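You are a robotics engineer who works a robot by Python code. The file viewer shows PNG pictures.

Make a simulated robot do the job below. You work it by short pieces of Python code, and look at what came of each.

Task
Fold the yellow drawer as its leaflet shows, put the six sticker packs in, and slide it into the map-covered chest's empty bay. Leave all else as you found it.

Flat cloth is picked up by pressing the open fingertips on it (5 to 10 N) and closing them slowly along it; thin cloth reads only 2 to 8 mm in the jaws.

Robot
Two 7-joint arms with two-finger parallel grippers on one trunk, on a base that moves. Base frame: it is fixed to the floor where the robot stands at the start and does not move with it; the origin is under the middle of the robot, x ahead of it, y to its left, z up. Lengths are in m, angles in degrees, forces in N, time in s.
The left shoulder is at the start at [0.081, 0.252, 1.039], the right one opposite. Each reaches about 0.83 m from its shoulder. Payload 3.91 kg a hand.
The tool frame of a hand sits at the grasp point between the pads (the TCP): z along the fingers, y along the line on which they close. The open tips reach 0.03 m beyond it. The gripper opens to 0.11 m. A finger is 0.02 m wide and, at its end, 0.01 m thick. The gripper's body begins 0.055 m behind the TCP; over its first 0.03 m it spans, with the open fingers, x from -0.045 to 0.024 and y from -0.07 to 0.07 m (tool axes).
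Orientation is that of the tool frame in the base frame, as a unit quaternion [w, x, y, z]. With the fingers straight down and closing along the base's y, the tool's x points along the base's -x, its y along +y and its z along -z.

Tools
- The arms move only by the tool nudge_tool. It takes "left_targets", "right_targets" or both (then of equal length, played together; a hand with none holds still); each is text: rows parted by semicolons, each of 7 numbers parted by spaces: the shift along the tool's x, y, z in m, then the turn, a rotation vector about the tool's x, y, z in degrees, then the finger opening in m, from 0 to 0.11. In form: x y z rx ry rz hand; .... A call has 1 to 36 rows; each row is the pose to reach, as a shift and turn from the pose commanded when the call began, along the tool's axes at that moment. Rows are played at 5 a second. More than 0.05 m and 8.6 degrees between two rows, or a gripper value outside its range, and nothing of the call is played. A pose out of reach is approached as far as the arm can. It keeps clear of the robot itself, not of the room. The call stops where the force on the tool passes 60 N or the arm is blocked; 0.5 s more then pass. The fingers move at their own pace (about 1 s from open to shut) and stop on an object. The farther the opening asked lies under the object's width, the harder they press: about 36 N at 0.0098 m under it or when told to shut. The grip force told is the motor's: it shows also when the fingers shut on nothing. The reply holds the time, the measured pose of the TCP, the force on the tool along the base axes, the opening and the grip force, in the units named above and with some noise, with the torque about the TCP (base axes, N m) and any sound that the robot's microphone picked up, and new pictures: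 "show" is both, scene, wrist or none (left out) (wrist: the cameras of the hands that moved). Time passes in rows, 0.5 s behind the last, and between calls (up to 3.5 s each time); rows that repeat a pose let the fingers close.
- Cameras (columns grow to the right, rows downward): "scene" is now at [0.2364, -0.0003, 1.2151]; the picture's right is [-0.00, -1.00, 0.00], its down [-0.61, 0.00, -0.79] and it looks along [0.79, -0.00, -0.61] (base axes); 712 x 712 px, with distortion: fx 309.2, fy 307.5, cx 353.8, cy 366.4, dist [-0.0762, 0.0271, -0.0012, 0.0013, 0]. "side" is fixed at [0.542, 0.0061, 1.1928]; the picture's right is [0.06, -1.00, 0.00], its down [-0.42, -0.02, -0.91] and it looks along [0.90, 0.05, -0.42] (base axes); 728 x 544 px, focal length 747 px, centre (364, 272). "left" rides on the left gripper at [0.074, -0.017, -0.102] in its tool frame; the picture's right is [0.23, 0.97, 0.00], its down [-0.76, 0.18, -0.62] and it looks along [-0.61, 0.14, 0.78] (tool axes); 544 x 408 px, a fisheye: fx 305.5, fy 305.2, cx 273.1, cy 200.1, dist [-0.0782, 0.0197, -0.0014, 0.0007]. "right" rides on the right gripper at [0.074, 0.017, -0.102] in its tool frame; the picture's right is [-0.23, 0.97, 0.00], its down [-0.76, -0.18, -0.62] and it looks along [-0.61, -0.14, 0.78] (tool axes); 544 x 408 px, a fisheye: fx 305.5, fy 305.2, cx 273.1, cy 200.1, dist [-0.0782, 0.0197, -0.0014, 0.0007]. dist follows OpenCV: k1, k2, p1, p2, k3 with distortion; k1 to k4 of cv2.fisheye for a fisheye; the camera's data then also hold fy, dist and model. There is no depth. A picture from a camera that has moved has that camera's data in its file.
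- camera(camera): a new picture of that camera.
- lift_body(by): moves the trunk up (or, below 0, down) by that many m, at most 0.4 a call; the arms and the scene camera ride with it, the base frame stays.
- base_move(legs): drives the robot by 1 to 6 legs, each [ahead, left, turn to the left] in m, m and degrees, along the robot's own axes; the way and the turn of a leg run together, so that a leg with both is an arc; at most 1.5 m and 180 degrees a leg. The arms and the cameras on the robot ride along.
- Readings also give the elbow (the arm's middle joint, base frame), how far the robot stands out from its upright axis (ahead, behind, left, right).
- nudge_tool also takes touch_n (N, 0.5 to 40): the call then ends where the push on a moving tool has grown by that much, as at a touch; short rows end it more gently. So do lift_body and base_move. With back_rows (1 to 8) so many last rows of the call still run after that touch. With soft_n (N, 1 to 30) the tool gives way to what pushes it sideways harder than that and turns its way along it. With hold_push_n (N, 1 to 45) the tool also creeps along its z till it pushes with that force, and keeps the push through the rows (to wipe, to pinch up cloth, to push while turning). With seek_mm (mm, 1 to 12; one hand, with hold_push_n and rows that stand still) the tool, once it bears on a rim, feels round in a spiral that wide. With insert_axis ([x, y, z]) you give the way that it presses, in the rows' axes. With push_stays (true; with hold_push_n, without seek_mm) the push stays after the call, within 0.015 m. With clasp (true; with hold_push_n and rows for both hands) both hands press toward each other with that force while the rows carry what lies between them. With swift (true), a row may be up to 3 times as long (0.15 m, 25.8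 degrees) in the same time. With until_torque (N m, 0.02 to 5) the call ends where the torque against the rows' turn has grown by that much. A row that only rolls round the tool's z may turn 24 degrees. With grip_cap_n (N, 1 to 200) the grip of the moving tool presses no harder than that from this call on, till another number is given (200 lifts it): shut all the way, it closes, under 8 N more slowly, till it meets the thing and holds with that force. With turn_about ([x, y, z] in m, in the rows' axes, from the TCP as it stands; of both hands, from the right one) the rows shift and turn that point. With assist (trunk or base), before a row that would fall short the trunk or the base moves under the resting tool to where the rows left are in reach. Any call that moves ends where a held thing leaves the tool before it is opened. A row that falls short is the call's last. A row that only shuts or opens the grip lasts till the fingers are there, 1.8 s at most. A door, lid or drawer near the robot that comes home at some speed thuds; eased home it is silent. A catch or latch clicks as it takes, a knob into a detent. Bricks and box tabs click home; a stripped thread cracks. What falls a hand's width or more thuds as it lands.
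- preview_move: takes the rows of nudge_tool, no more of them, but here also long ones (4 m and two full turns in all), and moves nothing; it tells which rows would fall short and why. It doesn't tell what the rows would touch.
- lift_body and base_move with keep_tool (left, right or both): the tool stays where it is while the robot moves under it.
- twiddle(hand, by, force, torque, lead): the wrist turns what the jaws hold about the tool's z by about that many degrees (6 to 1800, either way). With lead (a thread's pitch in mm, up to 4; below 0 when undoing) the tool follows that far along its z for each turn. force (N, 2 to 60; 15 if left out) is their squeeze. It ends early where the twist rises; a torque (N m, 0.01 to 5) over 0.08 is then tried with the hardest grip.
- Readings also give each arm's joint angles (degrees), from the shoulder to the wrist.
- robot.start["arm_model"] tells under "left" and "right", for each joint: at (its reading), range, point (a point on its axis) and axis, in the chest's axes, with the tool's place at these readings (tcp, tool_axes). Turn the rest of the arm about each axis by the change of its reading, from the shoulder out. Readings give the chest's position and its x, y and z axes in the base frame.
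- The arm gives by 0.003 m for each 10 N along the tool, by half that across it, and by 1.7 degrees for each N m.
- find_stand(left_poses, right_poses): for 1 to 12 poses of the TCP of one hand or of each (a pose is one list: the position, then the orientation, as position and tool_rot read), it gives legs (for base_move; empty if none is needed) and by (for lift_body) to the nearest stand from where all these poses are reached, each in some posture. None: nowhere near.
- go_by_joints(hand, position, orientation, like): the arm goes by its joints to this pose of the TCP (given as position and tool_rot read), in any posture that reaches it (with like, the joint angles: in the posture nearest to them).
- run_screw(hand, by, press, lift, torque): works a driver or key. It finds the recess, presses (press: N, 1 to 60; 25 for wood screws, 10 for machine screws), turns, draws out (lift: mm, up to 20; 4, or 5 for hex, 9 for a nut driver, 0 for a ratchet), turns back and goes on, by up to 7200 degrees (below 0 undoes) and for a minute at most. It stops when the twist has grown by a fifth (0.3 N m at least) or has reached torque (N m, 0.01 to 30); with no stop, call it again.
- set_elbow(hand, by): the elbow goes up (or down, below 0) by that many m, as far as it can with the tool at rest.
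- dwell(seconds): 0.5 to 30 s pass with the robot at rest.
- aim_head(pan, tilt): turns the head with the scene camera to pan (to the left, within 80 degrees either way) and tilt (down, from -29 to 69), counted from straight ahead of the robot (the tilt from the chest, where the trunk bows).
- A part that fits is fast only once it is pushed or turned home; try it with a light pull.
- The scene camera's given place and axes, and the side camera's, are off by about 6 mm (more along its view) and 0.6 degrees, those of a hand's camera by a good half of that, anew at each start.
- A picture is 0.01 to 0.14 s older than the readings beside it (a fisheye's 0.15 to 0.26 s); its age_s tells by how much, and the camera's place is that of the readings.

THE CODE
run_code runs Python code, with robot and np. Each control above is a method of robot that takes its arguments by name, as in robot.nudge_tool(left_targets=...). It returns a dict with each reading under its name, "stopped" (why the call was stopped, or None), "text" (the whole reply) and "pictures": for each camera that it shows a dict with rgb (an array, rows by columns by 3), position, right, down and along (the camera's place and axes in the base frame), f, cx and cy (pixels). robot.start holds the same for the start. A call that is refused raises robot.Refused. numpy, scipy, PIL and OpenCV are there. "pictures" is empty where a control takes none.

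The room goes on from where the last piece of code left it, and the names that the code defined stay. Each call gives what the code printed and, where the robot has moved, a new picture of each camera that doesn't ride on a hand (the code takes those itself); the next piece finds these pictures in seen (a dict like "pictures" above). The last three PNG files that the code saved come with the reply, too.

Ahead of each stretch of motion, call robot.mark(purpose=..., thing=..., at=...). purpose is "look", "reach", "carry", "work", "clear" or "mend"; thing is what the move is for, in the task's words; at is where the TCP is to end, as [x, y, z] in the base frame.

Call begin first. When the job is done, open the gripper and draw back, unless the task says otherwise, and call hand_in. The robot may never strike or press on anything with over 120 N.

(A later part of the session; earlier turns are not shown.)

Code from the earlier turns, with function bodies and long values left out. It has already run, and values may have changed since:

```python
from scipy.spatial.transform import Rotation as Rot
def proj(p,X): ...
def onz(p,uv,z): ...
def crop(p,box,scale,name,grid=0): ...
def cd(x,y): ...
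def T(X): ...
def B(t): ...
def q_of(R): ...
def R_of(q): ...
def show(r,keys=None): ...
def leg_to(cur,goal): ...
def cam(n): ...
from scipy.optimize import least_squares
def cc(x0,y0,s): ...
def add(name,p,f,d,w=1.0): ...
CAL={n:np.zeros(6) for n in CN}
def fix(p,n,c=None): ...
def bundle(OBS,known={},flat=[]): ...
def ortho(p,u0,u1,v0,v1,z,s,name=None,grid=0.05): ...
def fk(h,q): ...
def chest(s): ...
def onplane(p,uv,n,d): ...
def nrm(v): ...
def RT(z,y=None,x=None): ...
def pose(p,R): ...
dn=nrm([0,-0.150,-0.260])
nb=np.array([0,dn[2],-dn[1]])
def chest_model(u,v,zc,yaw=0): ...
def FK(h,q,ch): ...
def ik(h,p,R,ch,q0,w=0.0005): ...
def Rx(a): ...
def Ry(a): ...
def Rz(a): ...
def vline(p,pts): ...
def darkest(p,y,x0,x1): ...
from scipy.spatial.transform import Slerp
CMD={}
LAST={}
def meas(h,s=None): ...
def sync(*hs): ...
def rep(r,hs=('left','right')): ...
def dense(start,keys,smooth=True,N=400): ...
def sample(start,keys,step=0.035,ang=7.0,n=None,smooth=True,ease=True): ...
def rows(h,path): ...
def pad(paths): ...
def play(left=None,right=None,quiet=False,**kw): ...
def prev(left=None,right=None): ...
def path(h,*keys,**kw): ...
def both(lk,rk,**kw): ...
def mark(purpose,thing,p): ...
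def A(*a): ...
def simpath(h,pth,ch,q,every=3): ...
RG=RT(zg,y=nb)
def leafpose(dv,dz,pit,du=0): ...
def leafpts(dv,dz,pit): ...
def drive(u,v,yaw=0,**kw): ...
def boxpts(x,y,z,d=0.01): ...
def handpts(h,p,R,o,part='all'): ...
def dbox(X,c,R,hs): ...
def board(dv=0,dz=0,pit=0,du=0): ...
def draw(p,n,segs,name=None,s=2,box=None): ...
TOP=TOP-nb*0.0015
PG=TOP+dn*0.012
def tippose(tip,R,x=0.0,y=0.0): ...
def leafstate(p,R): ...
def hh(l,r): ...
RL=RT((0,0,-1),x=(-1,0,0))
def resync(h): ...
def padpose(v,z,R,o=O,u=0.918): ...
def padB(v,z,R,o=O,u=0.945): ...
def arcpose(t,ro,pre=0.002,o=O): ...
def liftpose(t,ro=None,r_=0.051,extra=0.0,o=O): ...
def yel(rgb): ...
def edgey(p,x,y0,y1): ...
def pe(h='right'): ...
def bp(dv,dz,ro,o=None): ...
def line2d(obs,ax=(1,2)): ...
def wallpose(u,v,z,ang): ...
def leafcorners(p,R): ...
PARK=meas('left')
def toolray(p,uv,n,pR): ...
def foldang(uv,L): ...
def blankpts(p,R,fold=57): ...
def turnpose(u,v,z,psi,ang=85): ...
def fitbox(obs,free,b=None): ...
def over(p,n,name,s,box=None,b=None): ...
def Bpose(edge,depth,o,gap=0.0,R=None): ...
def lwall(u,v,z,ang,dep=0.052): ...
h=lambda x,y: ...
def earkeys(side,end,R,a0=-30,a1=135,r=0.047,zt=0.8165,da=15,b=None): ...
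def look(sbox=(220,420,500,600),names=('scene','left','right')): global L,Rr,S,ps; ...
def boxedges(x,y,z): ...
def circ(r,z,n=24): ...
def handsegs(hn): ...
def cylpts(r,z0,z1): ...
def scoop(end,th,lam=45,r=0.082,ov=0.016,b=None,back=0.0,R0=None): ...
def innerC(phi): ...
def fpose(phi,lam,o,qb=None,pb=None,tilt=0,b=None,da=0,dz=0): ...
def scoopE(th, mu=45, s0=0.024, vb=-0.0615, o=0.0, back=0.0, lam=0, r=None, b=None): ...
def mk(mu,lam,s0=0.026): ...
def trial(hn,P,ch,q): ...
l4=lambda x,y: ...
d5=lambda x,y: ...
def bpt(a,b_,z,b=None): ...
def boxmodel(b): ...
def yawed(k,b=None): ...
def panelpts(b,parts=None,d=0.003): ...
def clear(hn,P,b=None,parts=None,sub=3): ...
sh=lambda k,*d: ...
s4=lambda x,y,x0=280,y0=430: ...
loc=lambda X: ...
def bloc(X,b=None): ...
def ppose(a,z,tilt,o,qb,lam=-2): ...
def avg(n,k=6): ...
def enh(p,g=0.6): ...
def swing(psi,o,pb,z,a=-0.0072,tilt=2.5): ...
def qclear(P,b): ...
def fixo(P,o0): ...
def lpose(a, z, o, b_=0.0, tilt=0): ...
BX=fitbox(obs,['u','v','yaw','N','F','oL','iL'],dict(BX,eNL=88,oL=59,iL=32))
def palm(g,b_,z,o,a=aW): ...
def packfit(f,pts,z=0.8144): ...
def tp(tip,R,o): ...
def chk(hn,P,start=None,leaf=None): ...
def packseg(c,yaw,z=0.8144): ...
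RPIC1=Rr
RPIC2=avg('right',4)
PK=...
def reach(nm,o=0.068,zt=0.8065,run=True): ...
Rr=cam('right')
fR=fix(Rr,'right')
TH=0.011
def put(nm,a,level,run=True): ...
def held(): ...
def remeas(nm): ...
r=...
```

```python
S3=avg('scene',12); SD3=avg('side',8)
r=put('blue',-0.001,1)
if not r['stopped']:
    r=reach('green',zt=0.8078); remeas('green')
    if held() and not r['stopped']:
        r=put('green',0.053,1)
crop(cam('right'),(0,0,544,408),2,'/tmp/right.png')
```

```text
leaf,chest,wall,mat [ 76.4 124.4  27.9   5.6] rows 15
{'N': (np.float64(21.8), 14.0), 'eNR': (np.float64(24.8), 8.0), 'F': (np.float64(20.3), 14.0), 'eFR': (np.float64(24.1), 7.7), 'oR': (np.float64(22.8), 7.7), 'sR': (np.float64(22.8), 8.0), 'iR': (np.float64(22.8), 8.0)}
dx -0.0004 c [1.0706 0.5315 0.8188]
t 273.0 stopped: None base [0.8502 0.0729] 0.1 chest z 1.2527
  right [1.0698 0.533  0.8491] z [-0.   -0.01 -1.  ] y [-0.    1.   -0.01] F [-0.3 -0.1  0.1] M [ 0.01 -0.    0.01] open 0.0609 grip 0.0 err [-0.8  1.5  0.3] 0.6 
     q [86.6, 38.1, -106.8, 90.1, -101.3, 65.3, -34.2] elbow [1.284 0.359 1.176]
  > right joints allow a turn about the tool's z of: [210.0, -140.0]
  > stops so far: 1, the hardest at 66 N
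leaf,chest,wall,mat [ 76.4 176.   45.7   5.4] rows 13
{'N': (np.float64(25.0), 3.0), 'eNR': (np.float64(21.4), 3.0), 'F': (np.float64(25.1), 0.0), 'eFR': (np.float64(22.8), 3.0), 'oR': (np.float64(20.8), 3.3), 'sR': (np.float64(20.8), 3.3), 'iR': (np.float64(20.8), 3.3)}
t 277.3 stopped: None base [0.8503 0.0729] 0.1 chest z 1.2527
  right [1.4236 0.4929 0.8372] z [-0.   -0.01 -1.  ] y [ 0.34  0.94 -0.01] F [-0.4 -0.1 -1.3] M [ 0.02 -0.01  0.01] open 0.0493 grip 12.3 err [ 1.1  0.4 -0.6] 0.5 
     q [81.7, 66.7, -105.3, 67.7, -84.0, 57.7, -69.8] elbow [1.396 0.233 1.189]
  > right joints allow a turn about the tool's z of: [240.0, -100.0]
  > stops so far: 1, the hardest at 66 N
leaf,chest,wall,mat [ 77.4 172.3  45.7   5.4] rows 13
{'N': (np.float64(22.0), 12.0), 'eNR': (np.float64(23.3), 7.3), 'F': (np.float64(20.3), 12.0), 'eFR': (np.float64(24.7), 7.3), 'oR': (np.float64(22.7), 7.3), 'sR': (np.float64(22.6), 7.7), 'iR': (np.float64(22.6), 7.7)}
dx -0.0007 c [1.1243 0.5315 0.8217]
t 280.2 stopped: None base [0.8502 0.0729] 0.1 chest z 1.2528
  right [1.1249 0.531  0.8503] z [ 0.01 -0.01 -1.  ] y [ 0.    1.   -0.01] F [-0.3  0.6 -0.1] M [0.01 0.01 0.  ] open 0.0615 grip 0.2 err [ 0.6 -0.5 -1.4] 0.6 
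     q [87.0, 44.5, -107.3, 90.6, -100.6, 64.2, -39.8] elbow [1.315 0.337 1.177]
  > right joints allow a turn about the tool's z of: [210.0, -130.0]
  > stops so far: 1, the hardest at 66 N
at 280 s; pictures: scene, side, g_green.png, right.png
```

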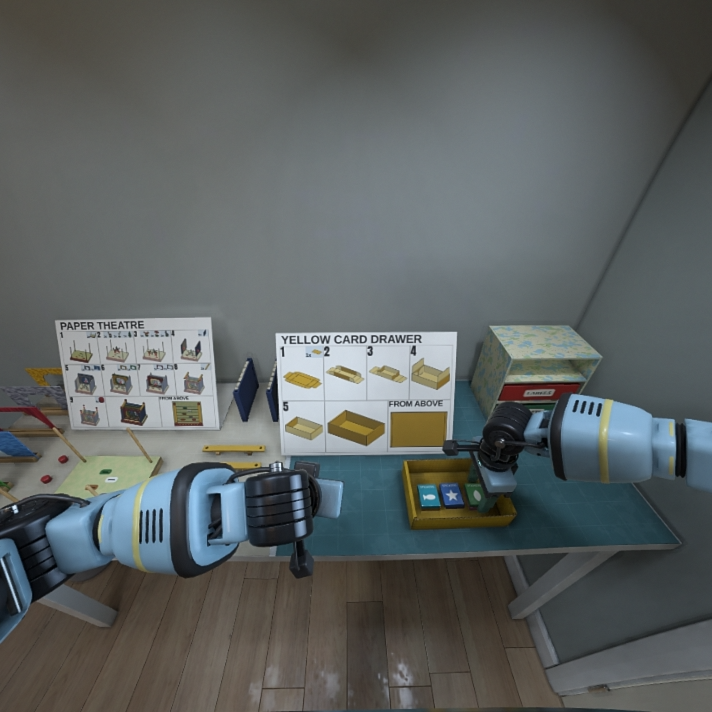

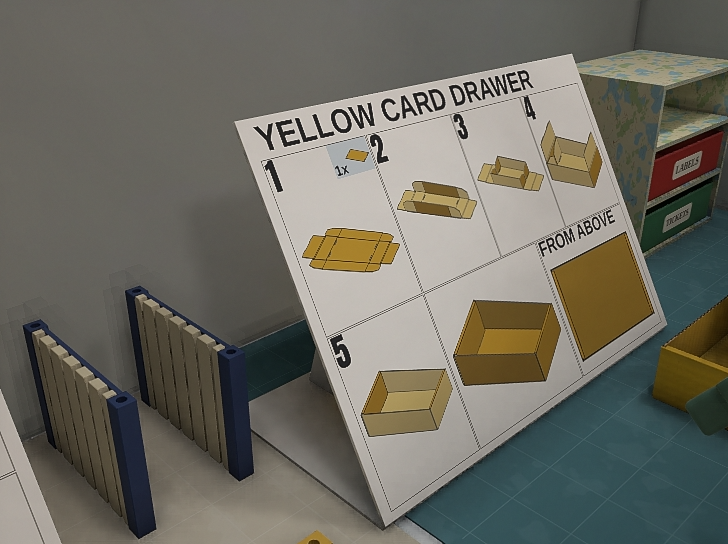

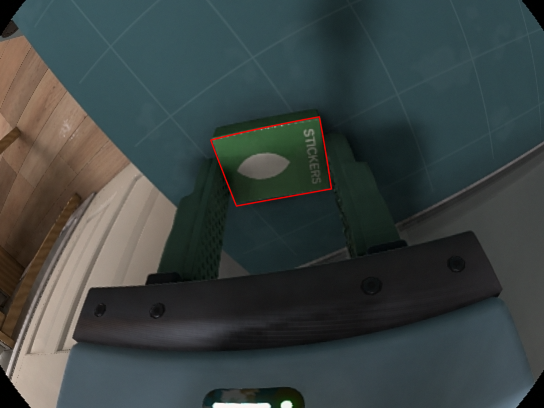

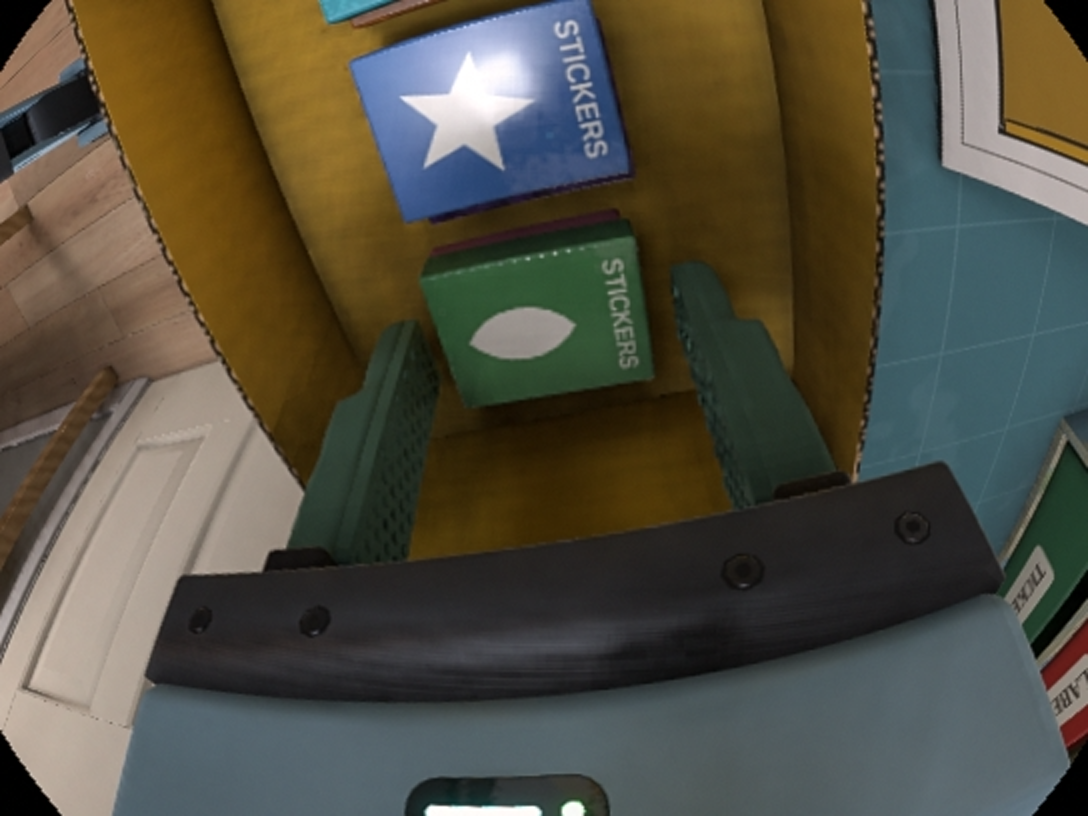

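```python
crop(enh(S3),(475,315,615,430),9,'/tmp/s.png',10)
crop(enh(SD3),(570,40,728,270),6,'/tmp/side.png',10)
crop(enh(RPIC1),(310,0,544,110),5,'/tmp/r.png',10)
print(CAL)
```

```text
{'scene': array([ 0.0093, -0.0116, -0.0088,  0.0046, -0.0025, -0.    ]), 'side': array([ 0.    ,  0.0011,  0.0024, -0.    ,  0.0014,  0.0033]), 'left': array([ 0.0016,  0.0053,  0.0025, -0.0024,  0.0015, -0.0019]), 'right': array([ 0.0001,  0.0012, -0.002 , -0.0002, -0.0013,  0.0016])}
at 280 s; pictures: s.png, side.png, r.png
```

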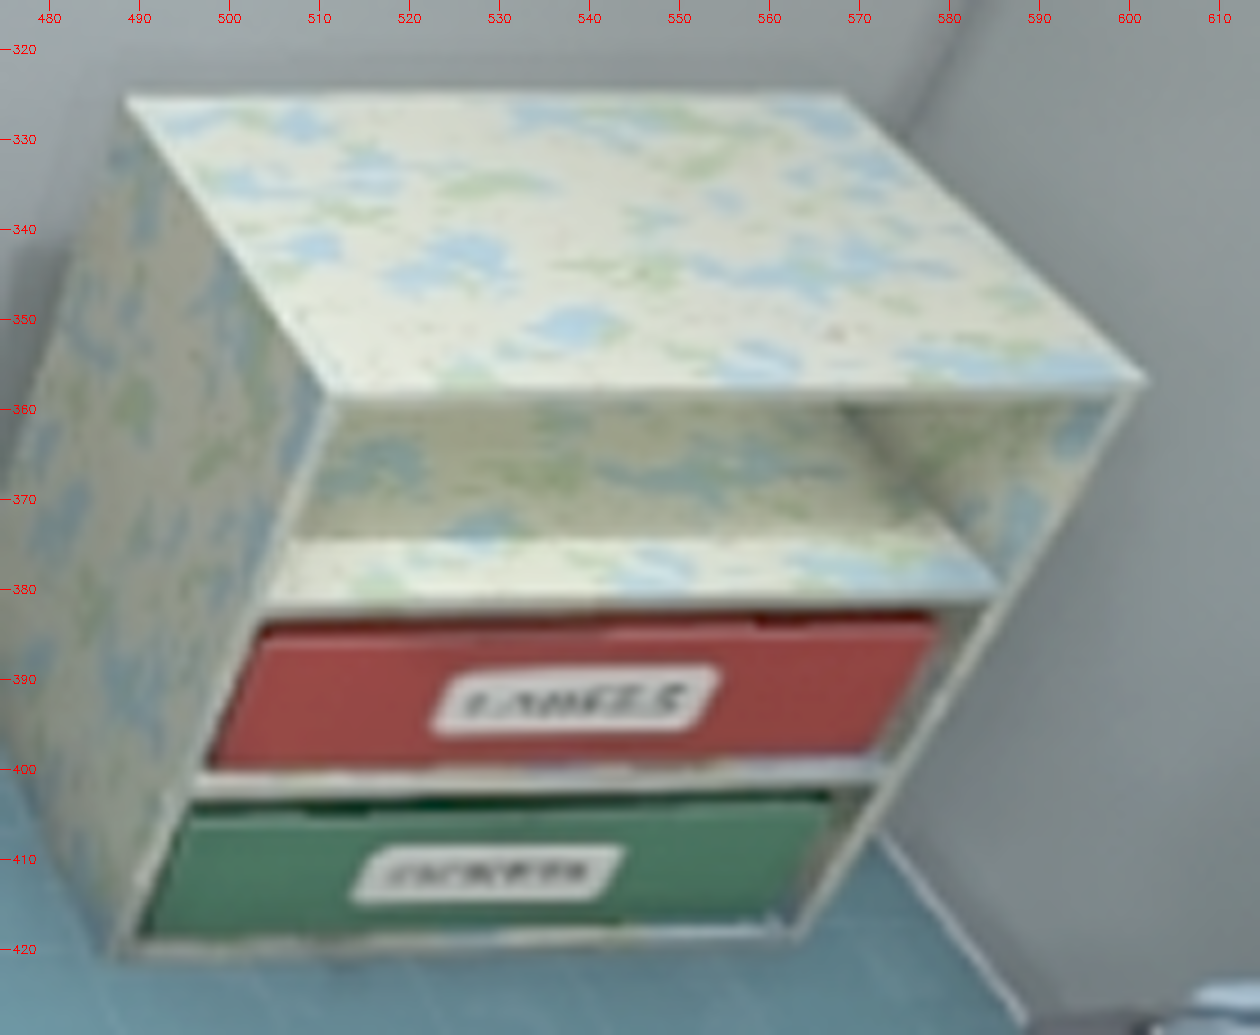

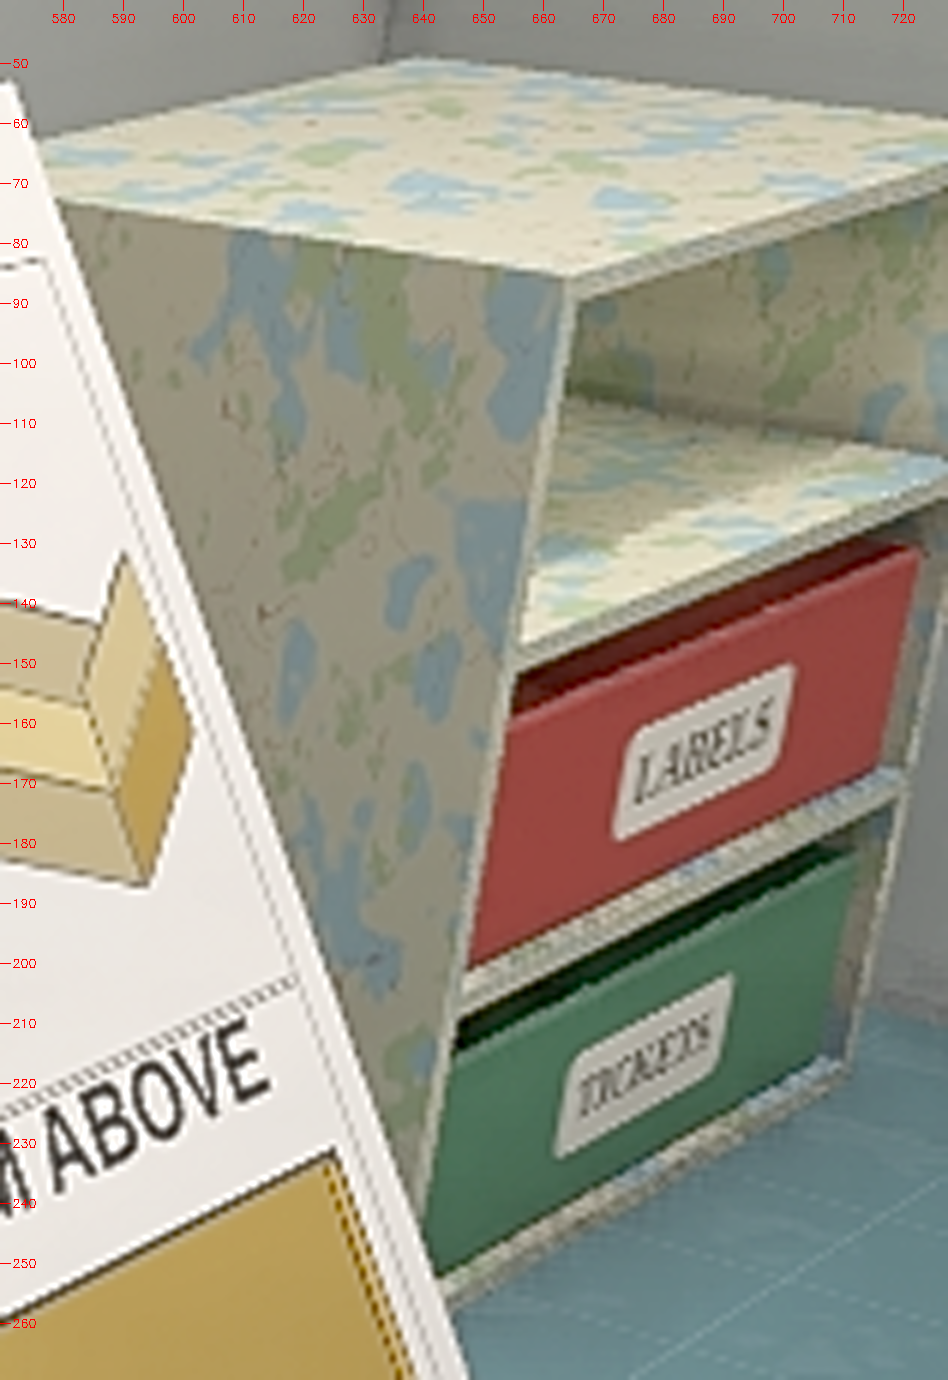

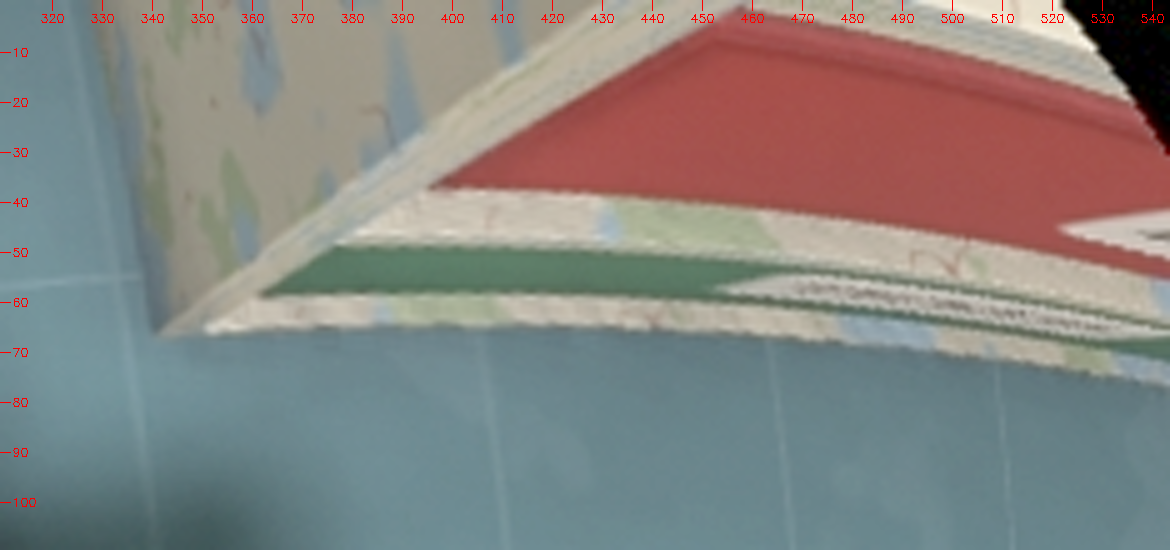

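```python
def cpx(o,s): return lambda x,y: np.array([o[0]+x/s-.5,o[1]+y/s-.5])
a9=cpx((475,315),9); a6=cpx((570,40),6); a5=cpx((310,0),5)
fS3=fix(S3,'scene'); fSD=fix(SD3,'side'); fR1=fix(RPIC1,'right'); fR2=fix(RPIC2,'right')
def cm(x):
    uL,v0,yaw,W,D,t,hb=x[:7]; H=4*t+3*hb
    P_=lambda a,b,z: A(uL,v0,0.8024)+Rz(yaw)@A(a,b,z)
    return P_,W,D,t,hb,H
def cobs(x):
    P_,W,D,t,hb,H=cm(x); zs=3*t+2*hb
    return [(fS3,a9(124,95),P_(0,D,H)),(fS3,a9(843,93),P_(W,D,H)),(fS3,a9(1151,377),P_(W,0,H)),(fS3,a9(327,384),P_(0,0,H)),(fS3,a9(108,965),P_(0,0,0)),(fS3,a9(803,943),P_(W,0,0)),
     (fS3,a9(345,402),P_(t,0,H-t)),(fS3,a9(1112,398),P_(W-t,0,H-t)),(fS3,a9(1000,585),P_(W-t,0,zs)),(fS3,a9(268,598),P_(t,0,zs)),
     (fSD,a6(565,277),P_(0,0,H)),(fSD,a6(415,57),P_(W,D,H)),(fSD,a6(578,302),P_(t,0,H-t)),(fSD,a6(521,648),P_(t,0,zs)),(fSD,a6(515,675),P_(t,0,zs-t)),(fSD,a6(464,990),P_(t,0,2*t+hb)),(fSD,a6(457,1018),P_(t,0,t+hb)),(fSD,a6(853,1082),P_(W,0,0)),
     (fR1,a5(158,338),P_(0,0,0)),(fR2,np.array(h(734,191)),P_(0,0,0))]
def cres(x):
    out=[]
    for f,px,X in cobs(x):
        off=x[7:9] if f is fS3 else x[9:11] if f is fSD else 0
        out+=list(proj(f,B(X))+off-px)
    return np.r_[out,x[7:9]*0.5,x[9:11]*0.3]
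s=least_squares(cres,[1.232,0.755,1,0.235,0.145,0.005,0.067,0,0,0,0],x_scale=[.001,.001,1,.001,.001,.001,.001,1,1,1,1]); CX=s.x
print(CX.round(4)); print(cres(CX)[:40].reshape(-1,2).round(1).T)
P_,W,D,t,hb,H=cm(CX); print('bay floor',P_(W/2,0,3*t+2*hb),'bay top',P_(W/2,0,H-t),'top',P_(W/2,0,H),'bay width',W-2*t)
```

```text
[ 1.2275  0.7518 -0.0798  0.2255  0.1492  0.0061  0.0656  0.8271 -0.2784  0.2386 -0.7723]
[[ 0.  -0.5 -0.2  0.3 -0.6 -0.2  0.   0.4  0.3  0.2  0.6  0.3  0.1 -0.1  0.  -0.5 -0.2 -0.2  1.2 -0.9]
 [-0.4 -0.3  0.2  0.3 -0.2  0.2  0.4 -0.  -0.1 -0.2 -0.2  0.2  0.4 -0.7 -0.1  0.2  0.3 -0.1  2.4 -1.8]]
bay floor [1.3403 0.7516 0.952 ] bay top [1.3403 0.7516 1.0176] top [1.3403 0.7516 1.0237] bay width 0.2132348057756693
at 280 s; pictures: none, as the robot has not moved
```

```python
CH=(A(1.3403,0.8264,0.913),np.eye(3),(0.1128,0.0746,0.1107))
print(PG,RG,TOP,nb,dn)
pk,Rk=PARK
LW=[[A(0.76,0.68,1.13),Slerp([0,1],Rot.from_matrix([CMD['left'][1],Rk]))(0.8).as_matrix(),0.075],[pk+A(-0.06,-0.04,0.095),Rk,0.075],[pk+A(-0.015,-0.002,0.058),Rk,0.075],[pk,Rk,0.075],[*leafpose(0.163,0.01,0,-0.04),0],[*leafpose(0,0.01,0,0),0],[*leafpose(0,0,0,0),0]]
for bu,bv in[(0.85,0.2),(0.85,0.236),(0.93,0.236)]:
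    ch=chest_model(bu,bv,1.25); print(bu,bv)
    q=np.array(LAST['r']['left_joint angles']); k=[CMD['left'][0]+A(bu-0.85,bv-0.073,0),CMD['left'][1],0.04]
    for kk in LW:
        P=sample(k,[kk]); E,Q,er=trial('left',P,ch,q); q=Q[-1]; k=kk
        print('  L',kk[0].round(3),E[-1].round(3),q.round(0),round(er,2))
    q=np.array(LAST['r']['right_joint angles']); k=CMD['right']
    for kk in [[A(1.072,0.4645,0.845),RL,0],[A(1.09,0.47,0.95),RL,0],[A(1.25,0.55,1.0),RL,0],[A(1.34,0.60,1.0),RL,0],[A(1.34,0.73,0.995),RL,0],[A(1.34,0.745,1.01),RL,0]]:
        P=sample(k,[kk]); E,Q,er=trial('right',P,ch,q); q=Q[-1]; k=kk
        print('  R',kk[0].round(3),E[-1].round(3),q.round(0),round(er,2))
```

```text
[0.935  0.632  1.0547] [[ 0.8192  0.      0.5736]
 [ 0.2866 -0.8662 -0.4093]
 [ 0.4968  0.4997 -0.7095]] [0.935  0.638  1.0651] [ 0.     -0.8662  0.4997] [ 0.     -0.4997 -0.8662]
0.85 0.2
  L [0.76 0.68 1.13] [0.514 0.533 1.16 ] [  82.   18.  -48.   78.   95. -114.  137.] 0.0
  L [0.835 0.754 1.148] [0.612 0.554 1.213] [  92.    1.  -46.   38.   96. -108.  141.] 0.0
  L [0.88  0.792 1.111] [0.683 0.545 1.247] [  98.  -11.  -51.   11.   95. -100.  126.] 15.26
  L [0.895 0.794 1.053] [0.689 0.542 1.218] [ 93. -12. -53.  11.  94. -94. 123.] 19.54
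  L [0.895 0.795 1.065] [0.69  0.542 1.224] [ 94. -12. -52.  11.  93. -95. 124.] 19.53
  L [0.935 0.632 1.065] [0.599 0.524 1.104] [ 73.   4. -54.  76.  93. -92. 164.] 11.13
  L [0.935 0.632 1.055] [0.598 0.522 1.1  ] [ 72.   4. -54.  76.  93. -92. 163.] 0.0
  R [1.072 0.464 0.845] [1.354 0.42  1.153] [  79.   54. -112.  130. -127.   71.   -4.] 0.0
  R [1.09 0.47 0.95] [1.382 0.399 1.208] [  91.   62. -105.  141. -111.   79.   -8.] 0.0
  R [1.25 0.55 1.  ] [1.426 0.302 1.24 ] [ 100.   81. -100.  122.  -96.   81.  -49.] 0.0
  R [1.34 0.6  1.  ] [1.425 0.308 1.241] [100.  80. -99. 102. -92.  81. -68.] 0.0
  R [1.34  0.73  0.995] [1.366 0.426 1.234] [ 99.  57. -98.  68. -87.  81. -80.] 0.0
  R [1.34  0.745 1.01 ] [1.355 0.439 1.238] [100.  54. -97.  63. -87.  82. -82.] 0.0
0.85 0.236
  L [0.76 0.68 1.13] [0.499 0.559 1.143] [  78.   21.  -46.   89.   97. -114.  144.] 0.0
  L [0.835 0.754 1.148] [0.578 0.583 1.175] [  85.    7.  -45.   58.   98. -107.  152.] 0.0
  L [0.88  0.792 1.111] [0.656 0.585 1.215] [  92.   -6.  -49.   27.   94. -103.  135.] 0.01
  L [0.895 0.794 1.053] [0.694 0.576 1.216] [ 92. -13. -50.  11.  92. -99. 124.] 1.36
  L [0.895 0.795 1.065] [0.695 0.576 1.222] [ 93. -13. -50.  11.  91. -99. 125.] 1.35
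  L [0.935 0.632 1.065] [0.592 0.548 1.081] [ 68.   5. -52.  86.  90. -93. 170.] 0.01
  L [0.935 0.632 1.055] [0.591 0.545 1.076] [ 67.   5. -52.  86.  90. -92. 169.] 0.0
  R [1.072 0.464 0.845] [1.36  0.444 1.144] [  75.   55. -112.  136. -133.   73.    0.] 0.0
  R [1.09 0.47 0.95] [1.382 0.436 1.21 ] [  93.   62. -109.  143. -110.   78.   -6.] 13.14
  R [1.25 0.55 1.  ] [1.432 0.306 1.242] [ 105.   87. -106.  129.  -97.   81.  -48.] 10.6
  R [1.34 0.6  1.  ] [1.432 0.31  1.243] [ 106.   86. -105.  109.  -93.   80.  -67.] 0.0
  R [1.34  0.73  0.995] [1.387 0.431 1.245] [ 103.   64. -104.   79.  -87.   78.  -75.] 0.0
  R [1.34  0.745 1.01 ] [1.38  0.443 1.249] [ 104.   61. -103.   75.  -86.   80.  -77.] 0.0
0.93 0.236
  L [0.76 0.68 1.13] [0.515 0.535 1.155] [  79.   33.  -47.   91.  103. -114.  137.] 0.0
  L [0.835 0.754 1.148] [0.595 0.573 1.176] [  85.   18.  -48.   63.  105. -109.  150.] 0.0
  L [0.88  0.792 1.111] [0.66  0.587 1.193] [  88.    7.  -52.   42.  100. -106.  138.] 0.0
  L [0.895 0.794 1.053] [0.678 0.583 1.172] [  85.    4.  -54.   36.   98. -102.  132.] 0.0
  L [0.895 0.795 1.065] [0.678 0.584 1.178] [  86.    4.  -53.   37.   98. -103.  133.] 0.0
  L [0.935 0.632 1.065] [0.594 0.539 1.088] [ 68.  19. -53.  95.  99. -92. 168.] 0.0
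  L [0.935 0.632 1.055] [0.594 0.537 1.083] [ 67.  19. -53.  94.  98. -92. 167.] 0.0
  R [1.072 0.464 0.845] [1.369 0.499 1.112] [  74.   39. -110.  132. -131.   79.   11.] 0.0
  R [1.09 0.47 0.95] [1.393 0.506 1.173] [  86.   44. -101.  143. -113.   86.   11.] 3.56
  R [1.25 0.55 1.  ] [1.497 0.369 1.233] [ 96.  75. -97. 134. -99.  83. -31.] 3.83
  R [1.34 0.6  1.  ] [1.505 0.343 1.237] [ 97.  80. -96. 118. -95.  82. -52.] 0.0
  R [1.34  0.73  0.995] [1.456 0.448 1.231] [ 97.  60. -95.  88. -92.  82. -62.] 0.0
  R [1.34  0.745 1.01 ] [1.449 0.458 1.235] [ 98.  58. -94.  84. -91.  83. -64.] 0.0
at 280 s; pictures: none, as the robot has not moved
```

```python
Rr=avg('right',4); fR=fix(Rr,'right')
print('near top',T(onz(fR,np.array([h(80,0),h(138,205),h(212,355),h(295,475)]),0.8557)).round(4))
print('near foot',T(onz(fR,np.array([h(212,0),h(255,150),h(345,345)]),0.8037)).round(4))
print('far top',T(onz(fR,np.array([h(867,0),h(882,200),h(860,460)]),0.8557)).round(4))
print('far foot',T(onz(fR,np.array([h(763,0),h(786,180),h(793,360)]),0.8037)).round(4))
over(Rr,'right','/tmp/right.png',2,(0,0,544,408),BX)
S=avg('scene',6); over(S3,'scene','/tmp/s.png',8,(390,445,530,540),BX)
```

```text
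near top [[1.0105 0.4692 0.8557]
 [1.0576 0.4651 0.8557]
 [1.0951 0.4646 0.8557]
 [1.1323 0.4669 0.8557]]
near foot [[1.0167 0.4687 0.8037]
 [1.0634 0.4659 0.8037]
 [1.1297 0.4673 0.8037]]
far top [[1.0541 0.6015 0.8557]
 [1.092  0.6016 0.8557]
 [1.1594 0.6019 0.8557]]
far foot [[1.0566 0.6002 0.8037]
 [1.1064 0.5998 0.8037]
 [1.1661 0.6001 0.8037]]
at 280 s; pictures: right.png, s.png
```

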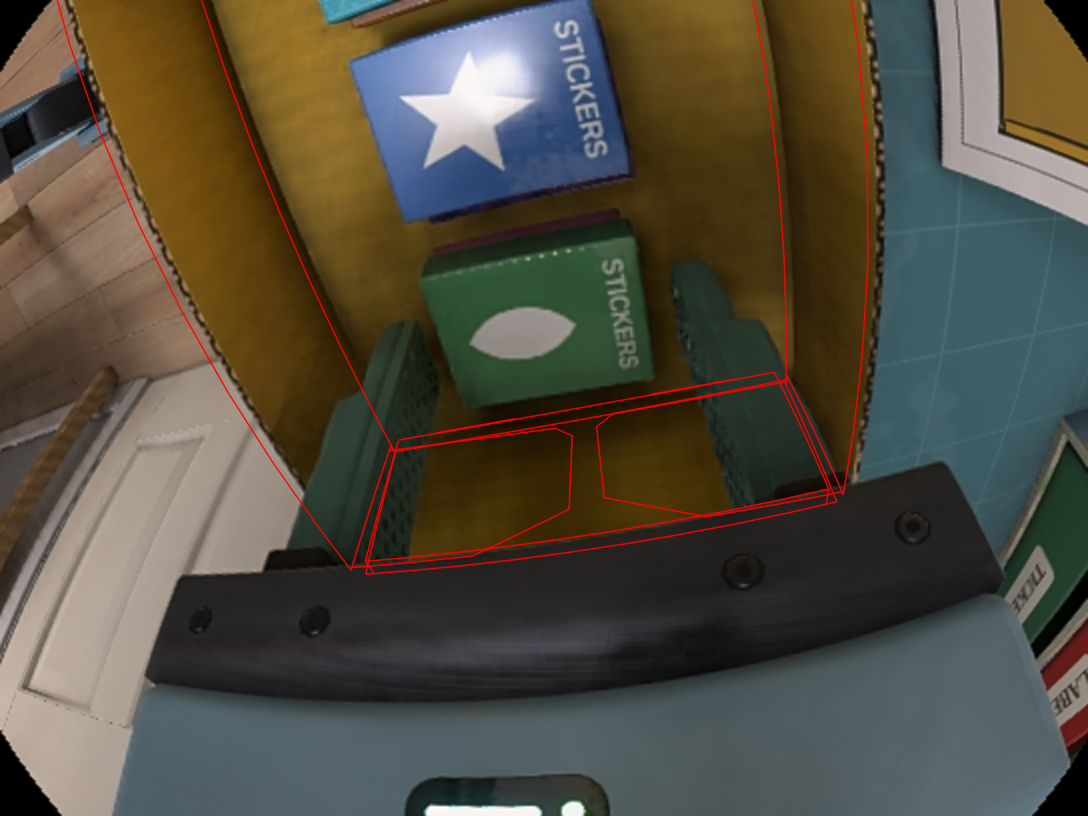

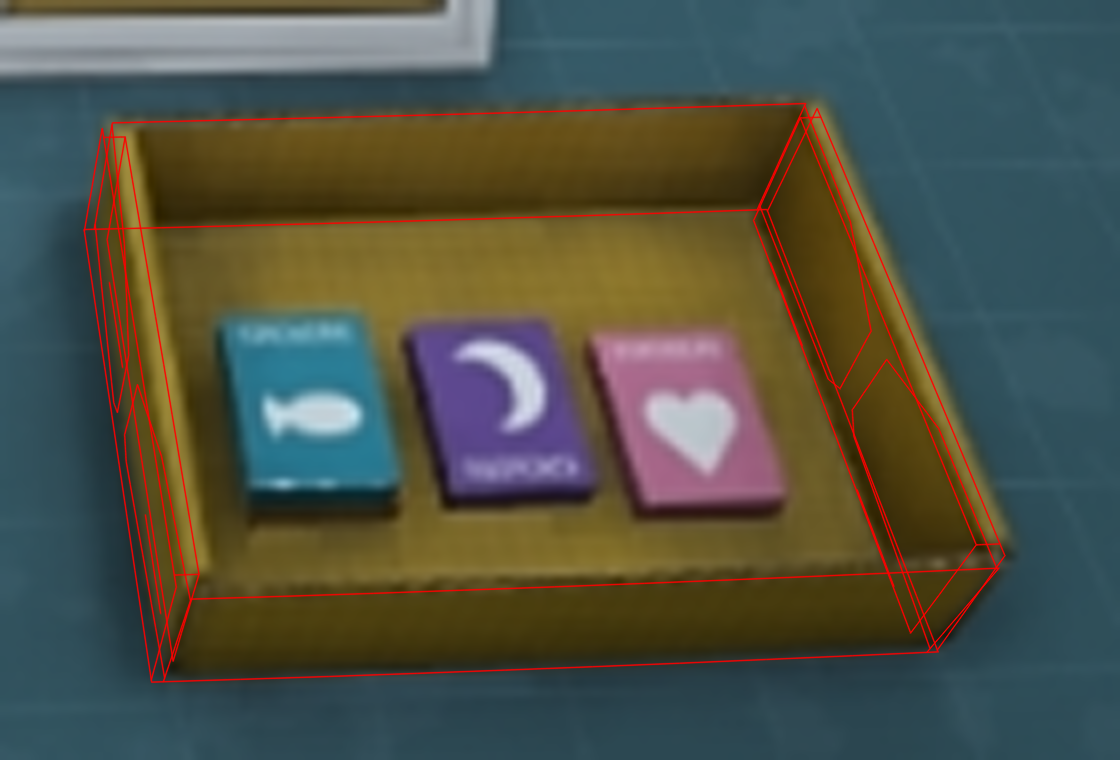

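```python
BX.update(u=1.0735,v=0.5335,N=88.5)
k0=CMD['right']
kF=tp((1.0725,0.466,0.817),RL,0.028)
P=path('right',tp((1.123,0.529,0.848),RL,0.061),tp((1.105,0.502,0.875),RL,0.04),tp((1.078,0.47,0.872),RL,0.028),tp((1.0725,0.466,0.845),RL,0.028),kF,step=0.03)
P=fixo(P,0.061); chk('right',P)
for k in P: print((k[0]+k[1]@A(0,0,0.03)).round(3),round(k[2],3))
mark('reach','yellow drawer',kF[0])
r=play(right=P,grip_cap_n=30)
if not r['stopped']: r=play(right=[[kF[0],RL,0.0]])
RG0=avg('right',4); PG0=meas('right'); crop(enh(RG0),(0,0,544,408),2,'/tmp/right.png',50)
```

```text
leaf,chest,wall,mat [ 77.4 174.8 348.7  14.6] rows 7
{'N': (np.float64(12.5), 3.7), 'F': (np.float64(26.0), 0.0)}
[1.124 0.531 0.837] 0.061
[1.118 0.521 0.862] 0.053
[1.104 0.501 0.875] 0.04
[1.087 0.479 0.874] 0.033
[1.074 0.467 0.858] 0.028
[1.072 0.466 0.83 ] 0.028
[1.072 0.466 0.817] 0.028
t 282.4 stopped: None base [0.8503 0.0729] 0.1 chest z 1.2532
  right [1.0757 0.4675 0.8436] z [-0. -0. -1.] y [ 0.  1. -0.] F [-0.5 -0.8 -0.3] M [ 0.01 -0.03  0.01] open 0.0305 grip 0.1 err [ 3.2  1.5 -3.4] 0.3 
     q [85.6, 44.5, -109.5, 104.6, -109.0, 64.6, -23.6] elbow [1.317 0.335 1.175]
  > right joints allow a turn about the tool's z of: [200.0, -150.0]
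  > stops so far: 1, the hardest at 66 N
t 283.3 stopped: None base [0.8502 0.0729] 0.1 chest z 1.2532
  right [1.0756 0.4685 0.8456] z [-0. -0. -1.] y [ 0.  1. -0.] F [-0.8 -0.2  0.2] M [ 0.1  -0.    0.02] open 0.0014 grip 34.8 err [ 3.1  2.5 -1.4] 0.3 
     q [85.7, 44.4, -109.5, 104.5, -108.9, 64.7, -23.8] elbow [1.317 0.335 1.175]
  > right joints allow a turn about the tool's z of: [200.0, -150.0]
  > stops so far: 1, the hardest at 66 N
  > left_mean force [0.14, -0.13, -0.09]
  > right_mean force [-0.22, -0.08, -0.13]
at 283 s; pictures: scene, side, right.png
```

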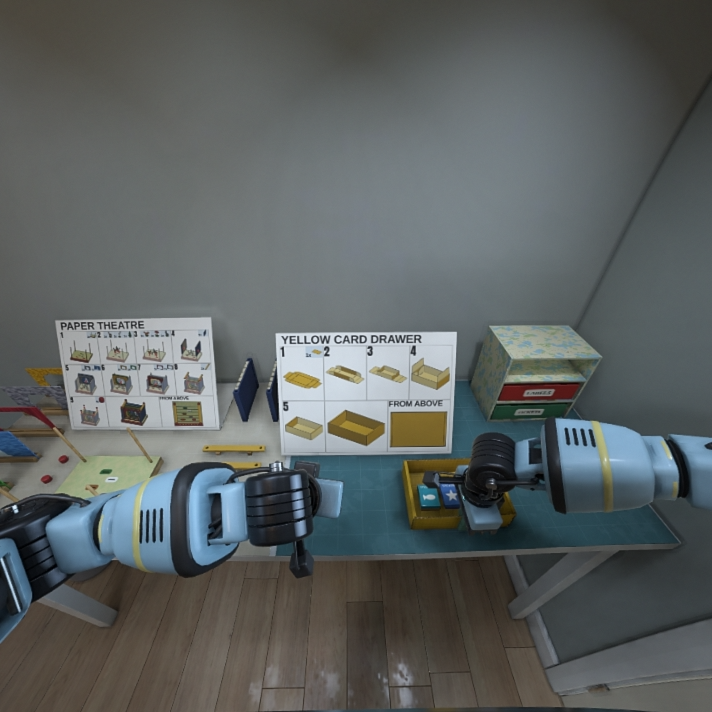

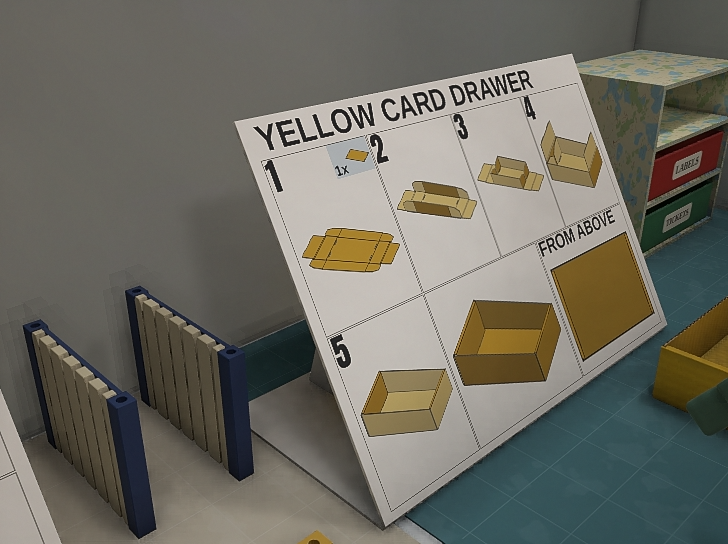

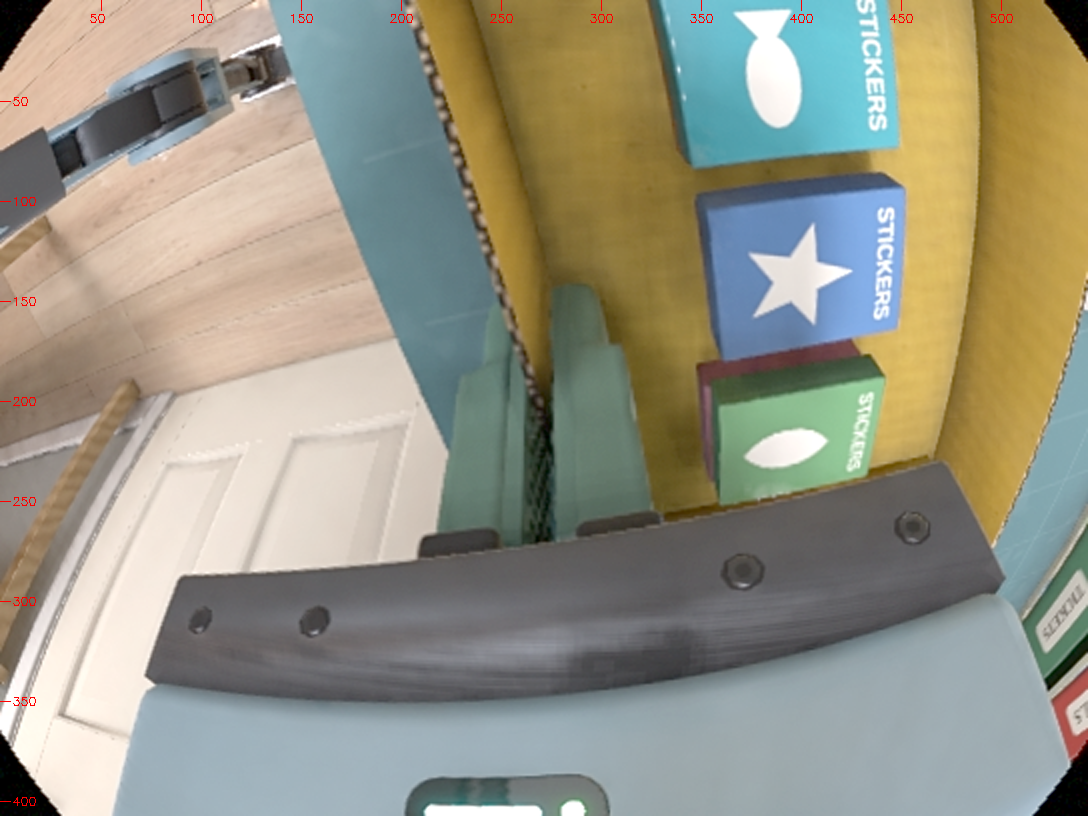

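```python
SG0=avg('scene',8); SDG0=avg('side',6)
mark('carry','yellow drawer',A(1.3403,0.50,1.0))
k0=CMD['right']
P=[sh(k0,0,0,0.005),sh(k0,0.001,0,0.018),sh(k0,0.004,0.001,0.036),sh(k0,0.009,0.002,0.05)]
r=play(right=P)
RG1=avg('right',4); PG1=meas('right'); crop(enh(RG1),(0,0,544,408),2,'/tmp/right.png',50)
S=avg('scene',6); crop(enh(S),(390,420,550,540),7,'/tmp/s.png',10)
```

```text
t 284.6 stopped: None base [0.8503 0.0729] 0.1 chest z 1.2531
  right [1.0826 0.4679 0.8953] z [ 0.   -0.01 -1.  ] y [ 0.    1.   -0.01] F [-0.5  0.1 -1.8] M [-0.07 -0.03  0.02] open 0.0013 grip 34.1 err [ 1.1 -0.1 -1.7] 0.4 
     q [90.4, 48.3, -107.0, 110.2, -104.8, 69.9, -24.5] elbow [1.333 0.323 1.202]
  > right joints allow a turn about the tool's z of: [200.0, -150.0]
  > stops so far: 1, the hardest at 66 N
at 285 s; pictures: scene, side, right.png, s.png
```

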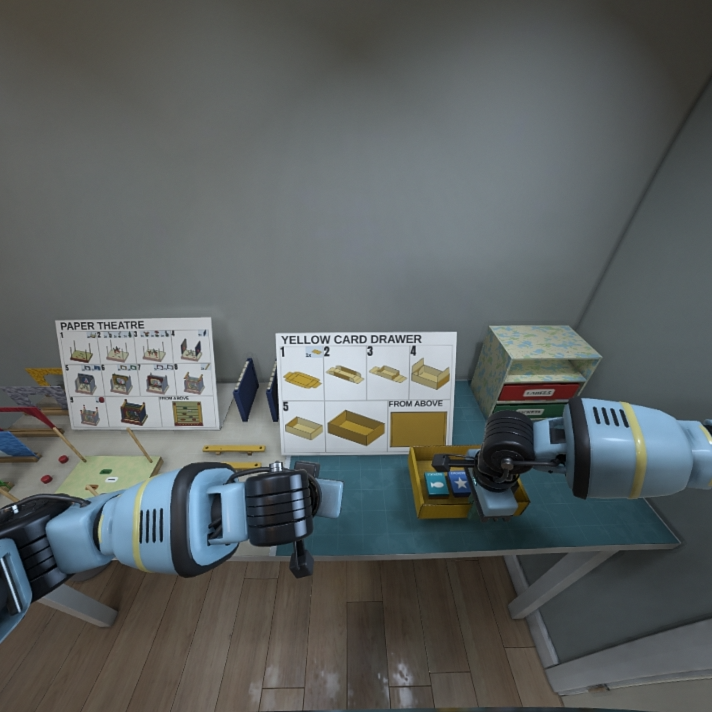

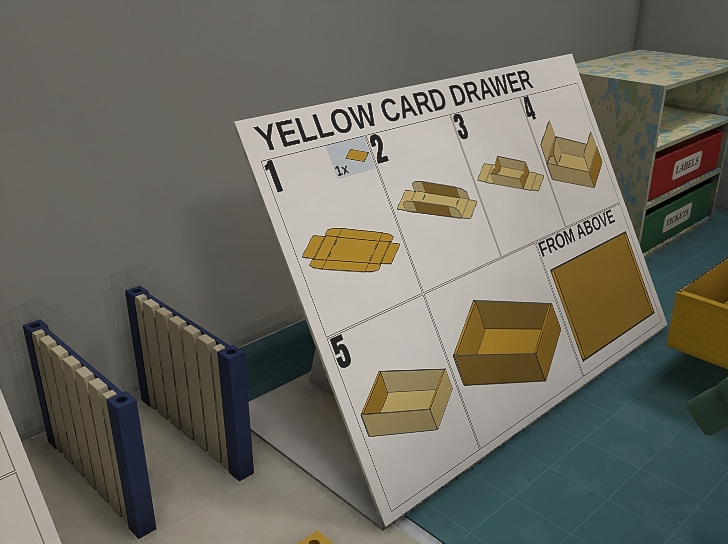

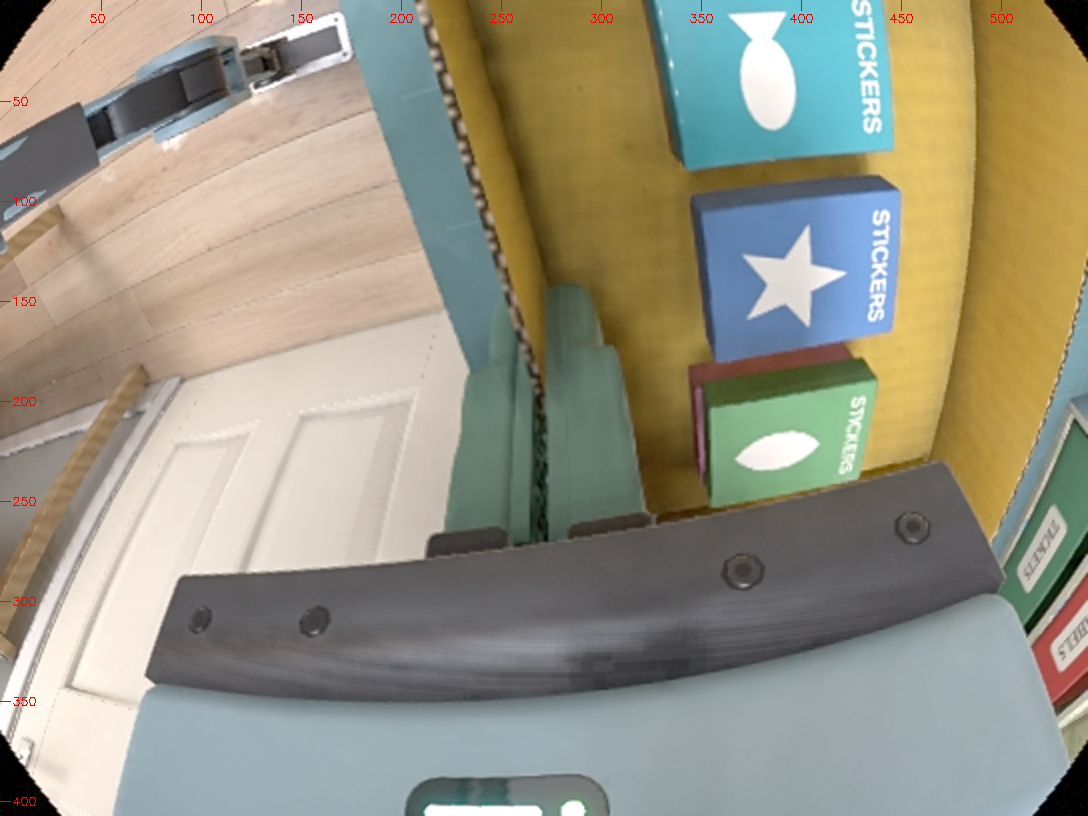

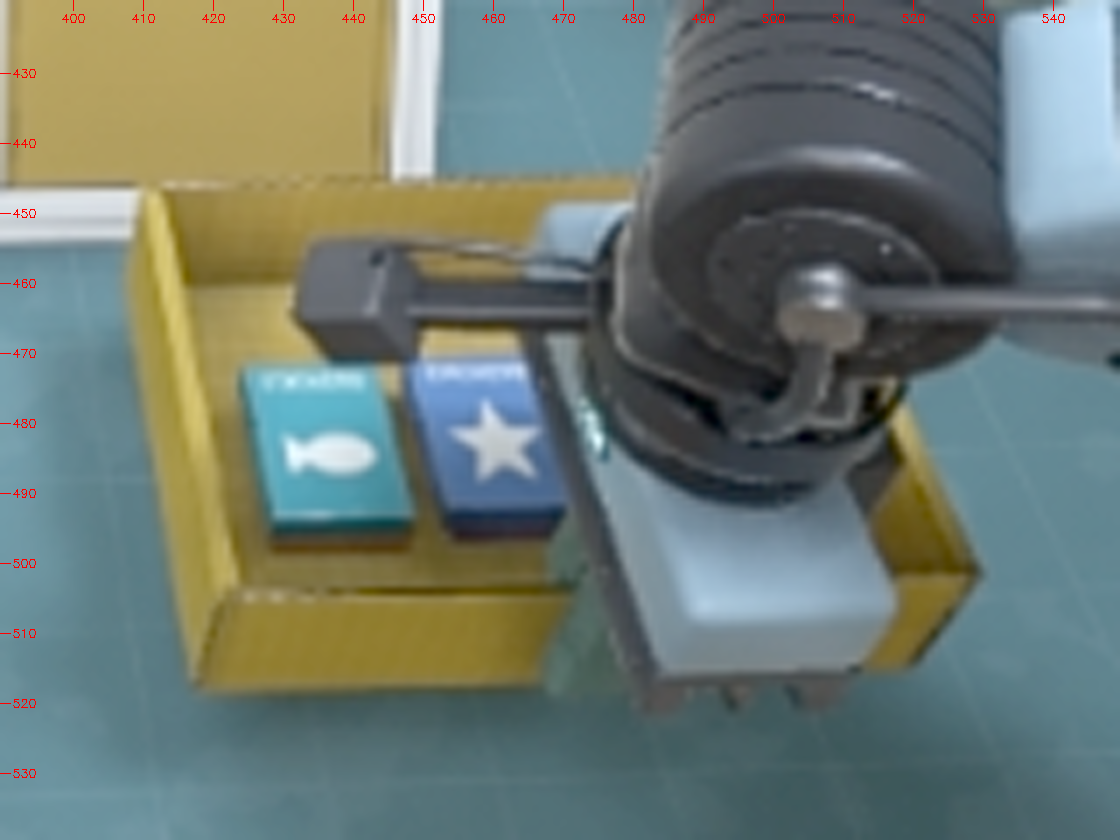

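```python
k1=[A(1.337,0.505,1.001),RL,0.0]
P=path('right',[A(1.14,0.476,0.958),RL,0],[A(1.25,0.493,0.995),RL,0],k1,step=0.028)
E,Q,er=trial('right',P,chest(LAST['r']),np.array(LAST['r']['right_joint angles'])); print(E[:,0].max(),er,len(P))
mark('carry','yellow drawer',A(1.341,0.59,1.001))
r=play(right=P)
if not r['stopped']: r=drive(0.853,0.158)
S=avg('scene',10); SD=avg('side',6); Rr=avg('right',4)
crop(enh(Rr),(0,0,544,408),2,'/tmp/right.png',50); crop(enh(S),(480,330,712,510),5,'/tmp/s.png',10)
```

```text
1.4111487619542518 0.0005467547061821551 12
t 287.4 stopped: None base [0.8503 0.0729] 0.1 chest z 1.2529
  right [1.3382 0.504  0.9993] z [-0.   -0.01 -1.  ] y [ 0.    1.   -0.01] F [ 0.5 -0.6 -2.3] M [-0.07 -0.01 -0.03] open 0.0013 grip 34.7 err [ 1.2 -1.  -1.7] 0.5 
     q [102.1, 73.0, -102.5, 92.7, -89.7, 79.6, -70.3] elbow [1.411 0.214 1.245]
  > right joints allow a turn about the tool's z of: [240.0, -100.0]
  > stops so far: 1, the hardest at 66 N
t 289.0 stopped: None base [0.85   0.1574] -0.2 chest z 1.2519
  left [0.7951 0.558  0.9641] z [ 0.09  0.58 -0.81] y [-0.99  0.16  0.  ] F [ 0.1  0.1 -0.4] M [0.01 0.01 0.02] open 0.0402 grip 0.1 err [0. 0. 0.] 0.0 
     q [62.6, 27.3, -77.5, 124.3, 23.4, -95.1, 74.9] elbow [0.477 0.423 1.066]
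  right [1.3424 0.5883 0.9991] z [-0. -0. -1.] y [ 0.  1. -0.] F [-0.1 -0.2 -1.5] M [-0.02  0.01 -0.01] open 0.0013 grip 34.1 err [0. 0. 0.] 0.0 
     q [102.1, 73.0, -102.5, 92.7, -89.8, 79.6, -70.3] elbow [1.417 0.297 1.247]
  > stops so far: 1, the hardest at 66 N
at 289 s; pictures: scene, side, right.png, s.png
```

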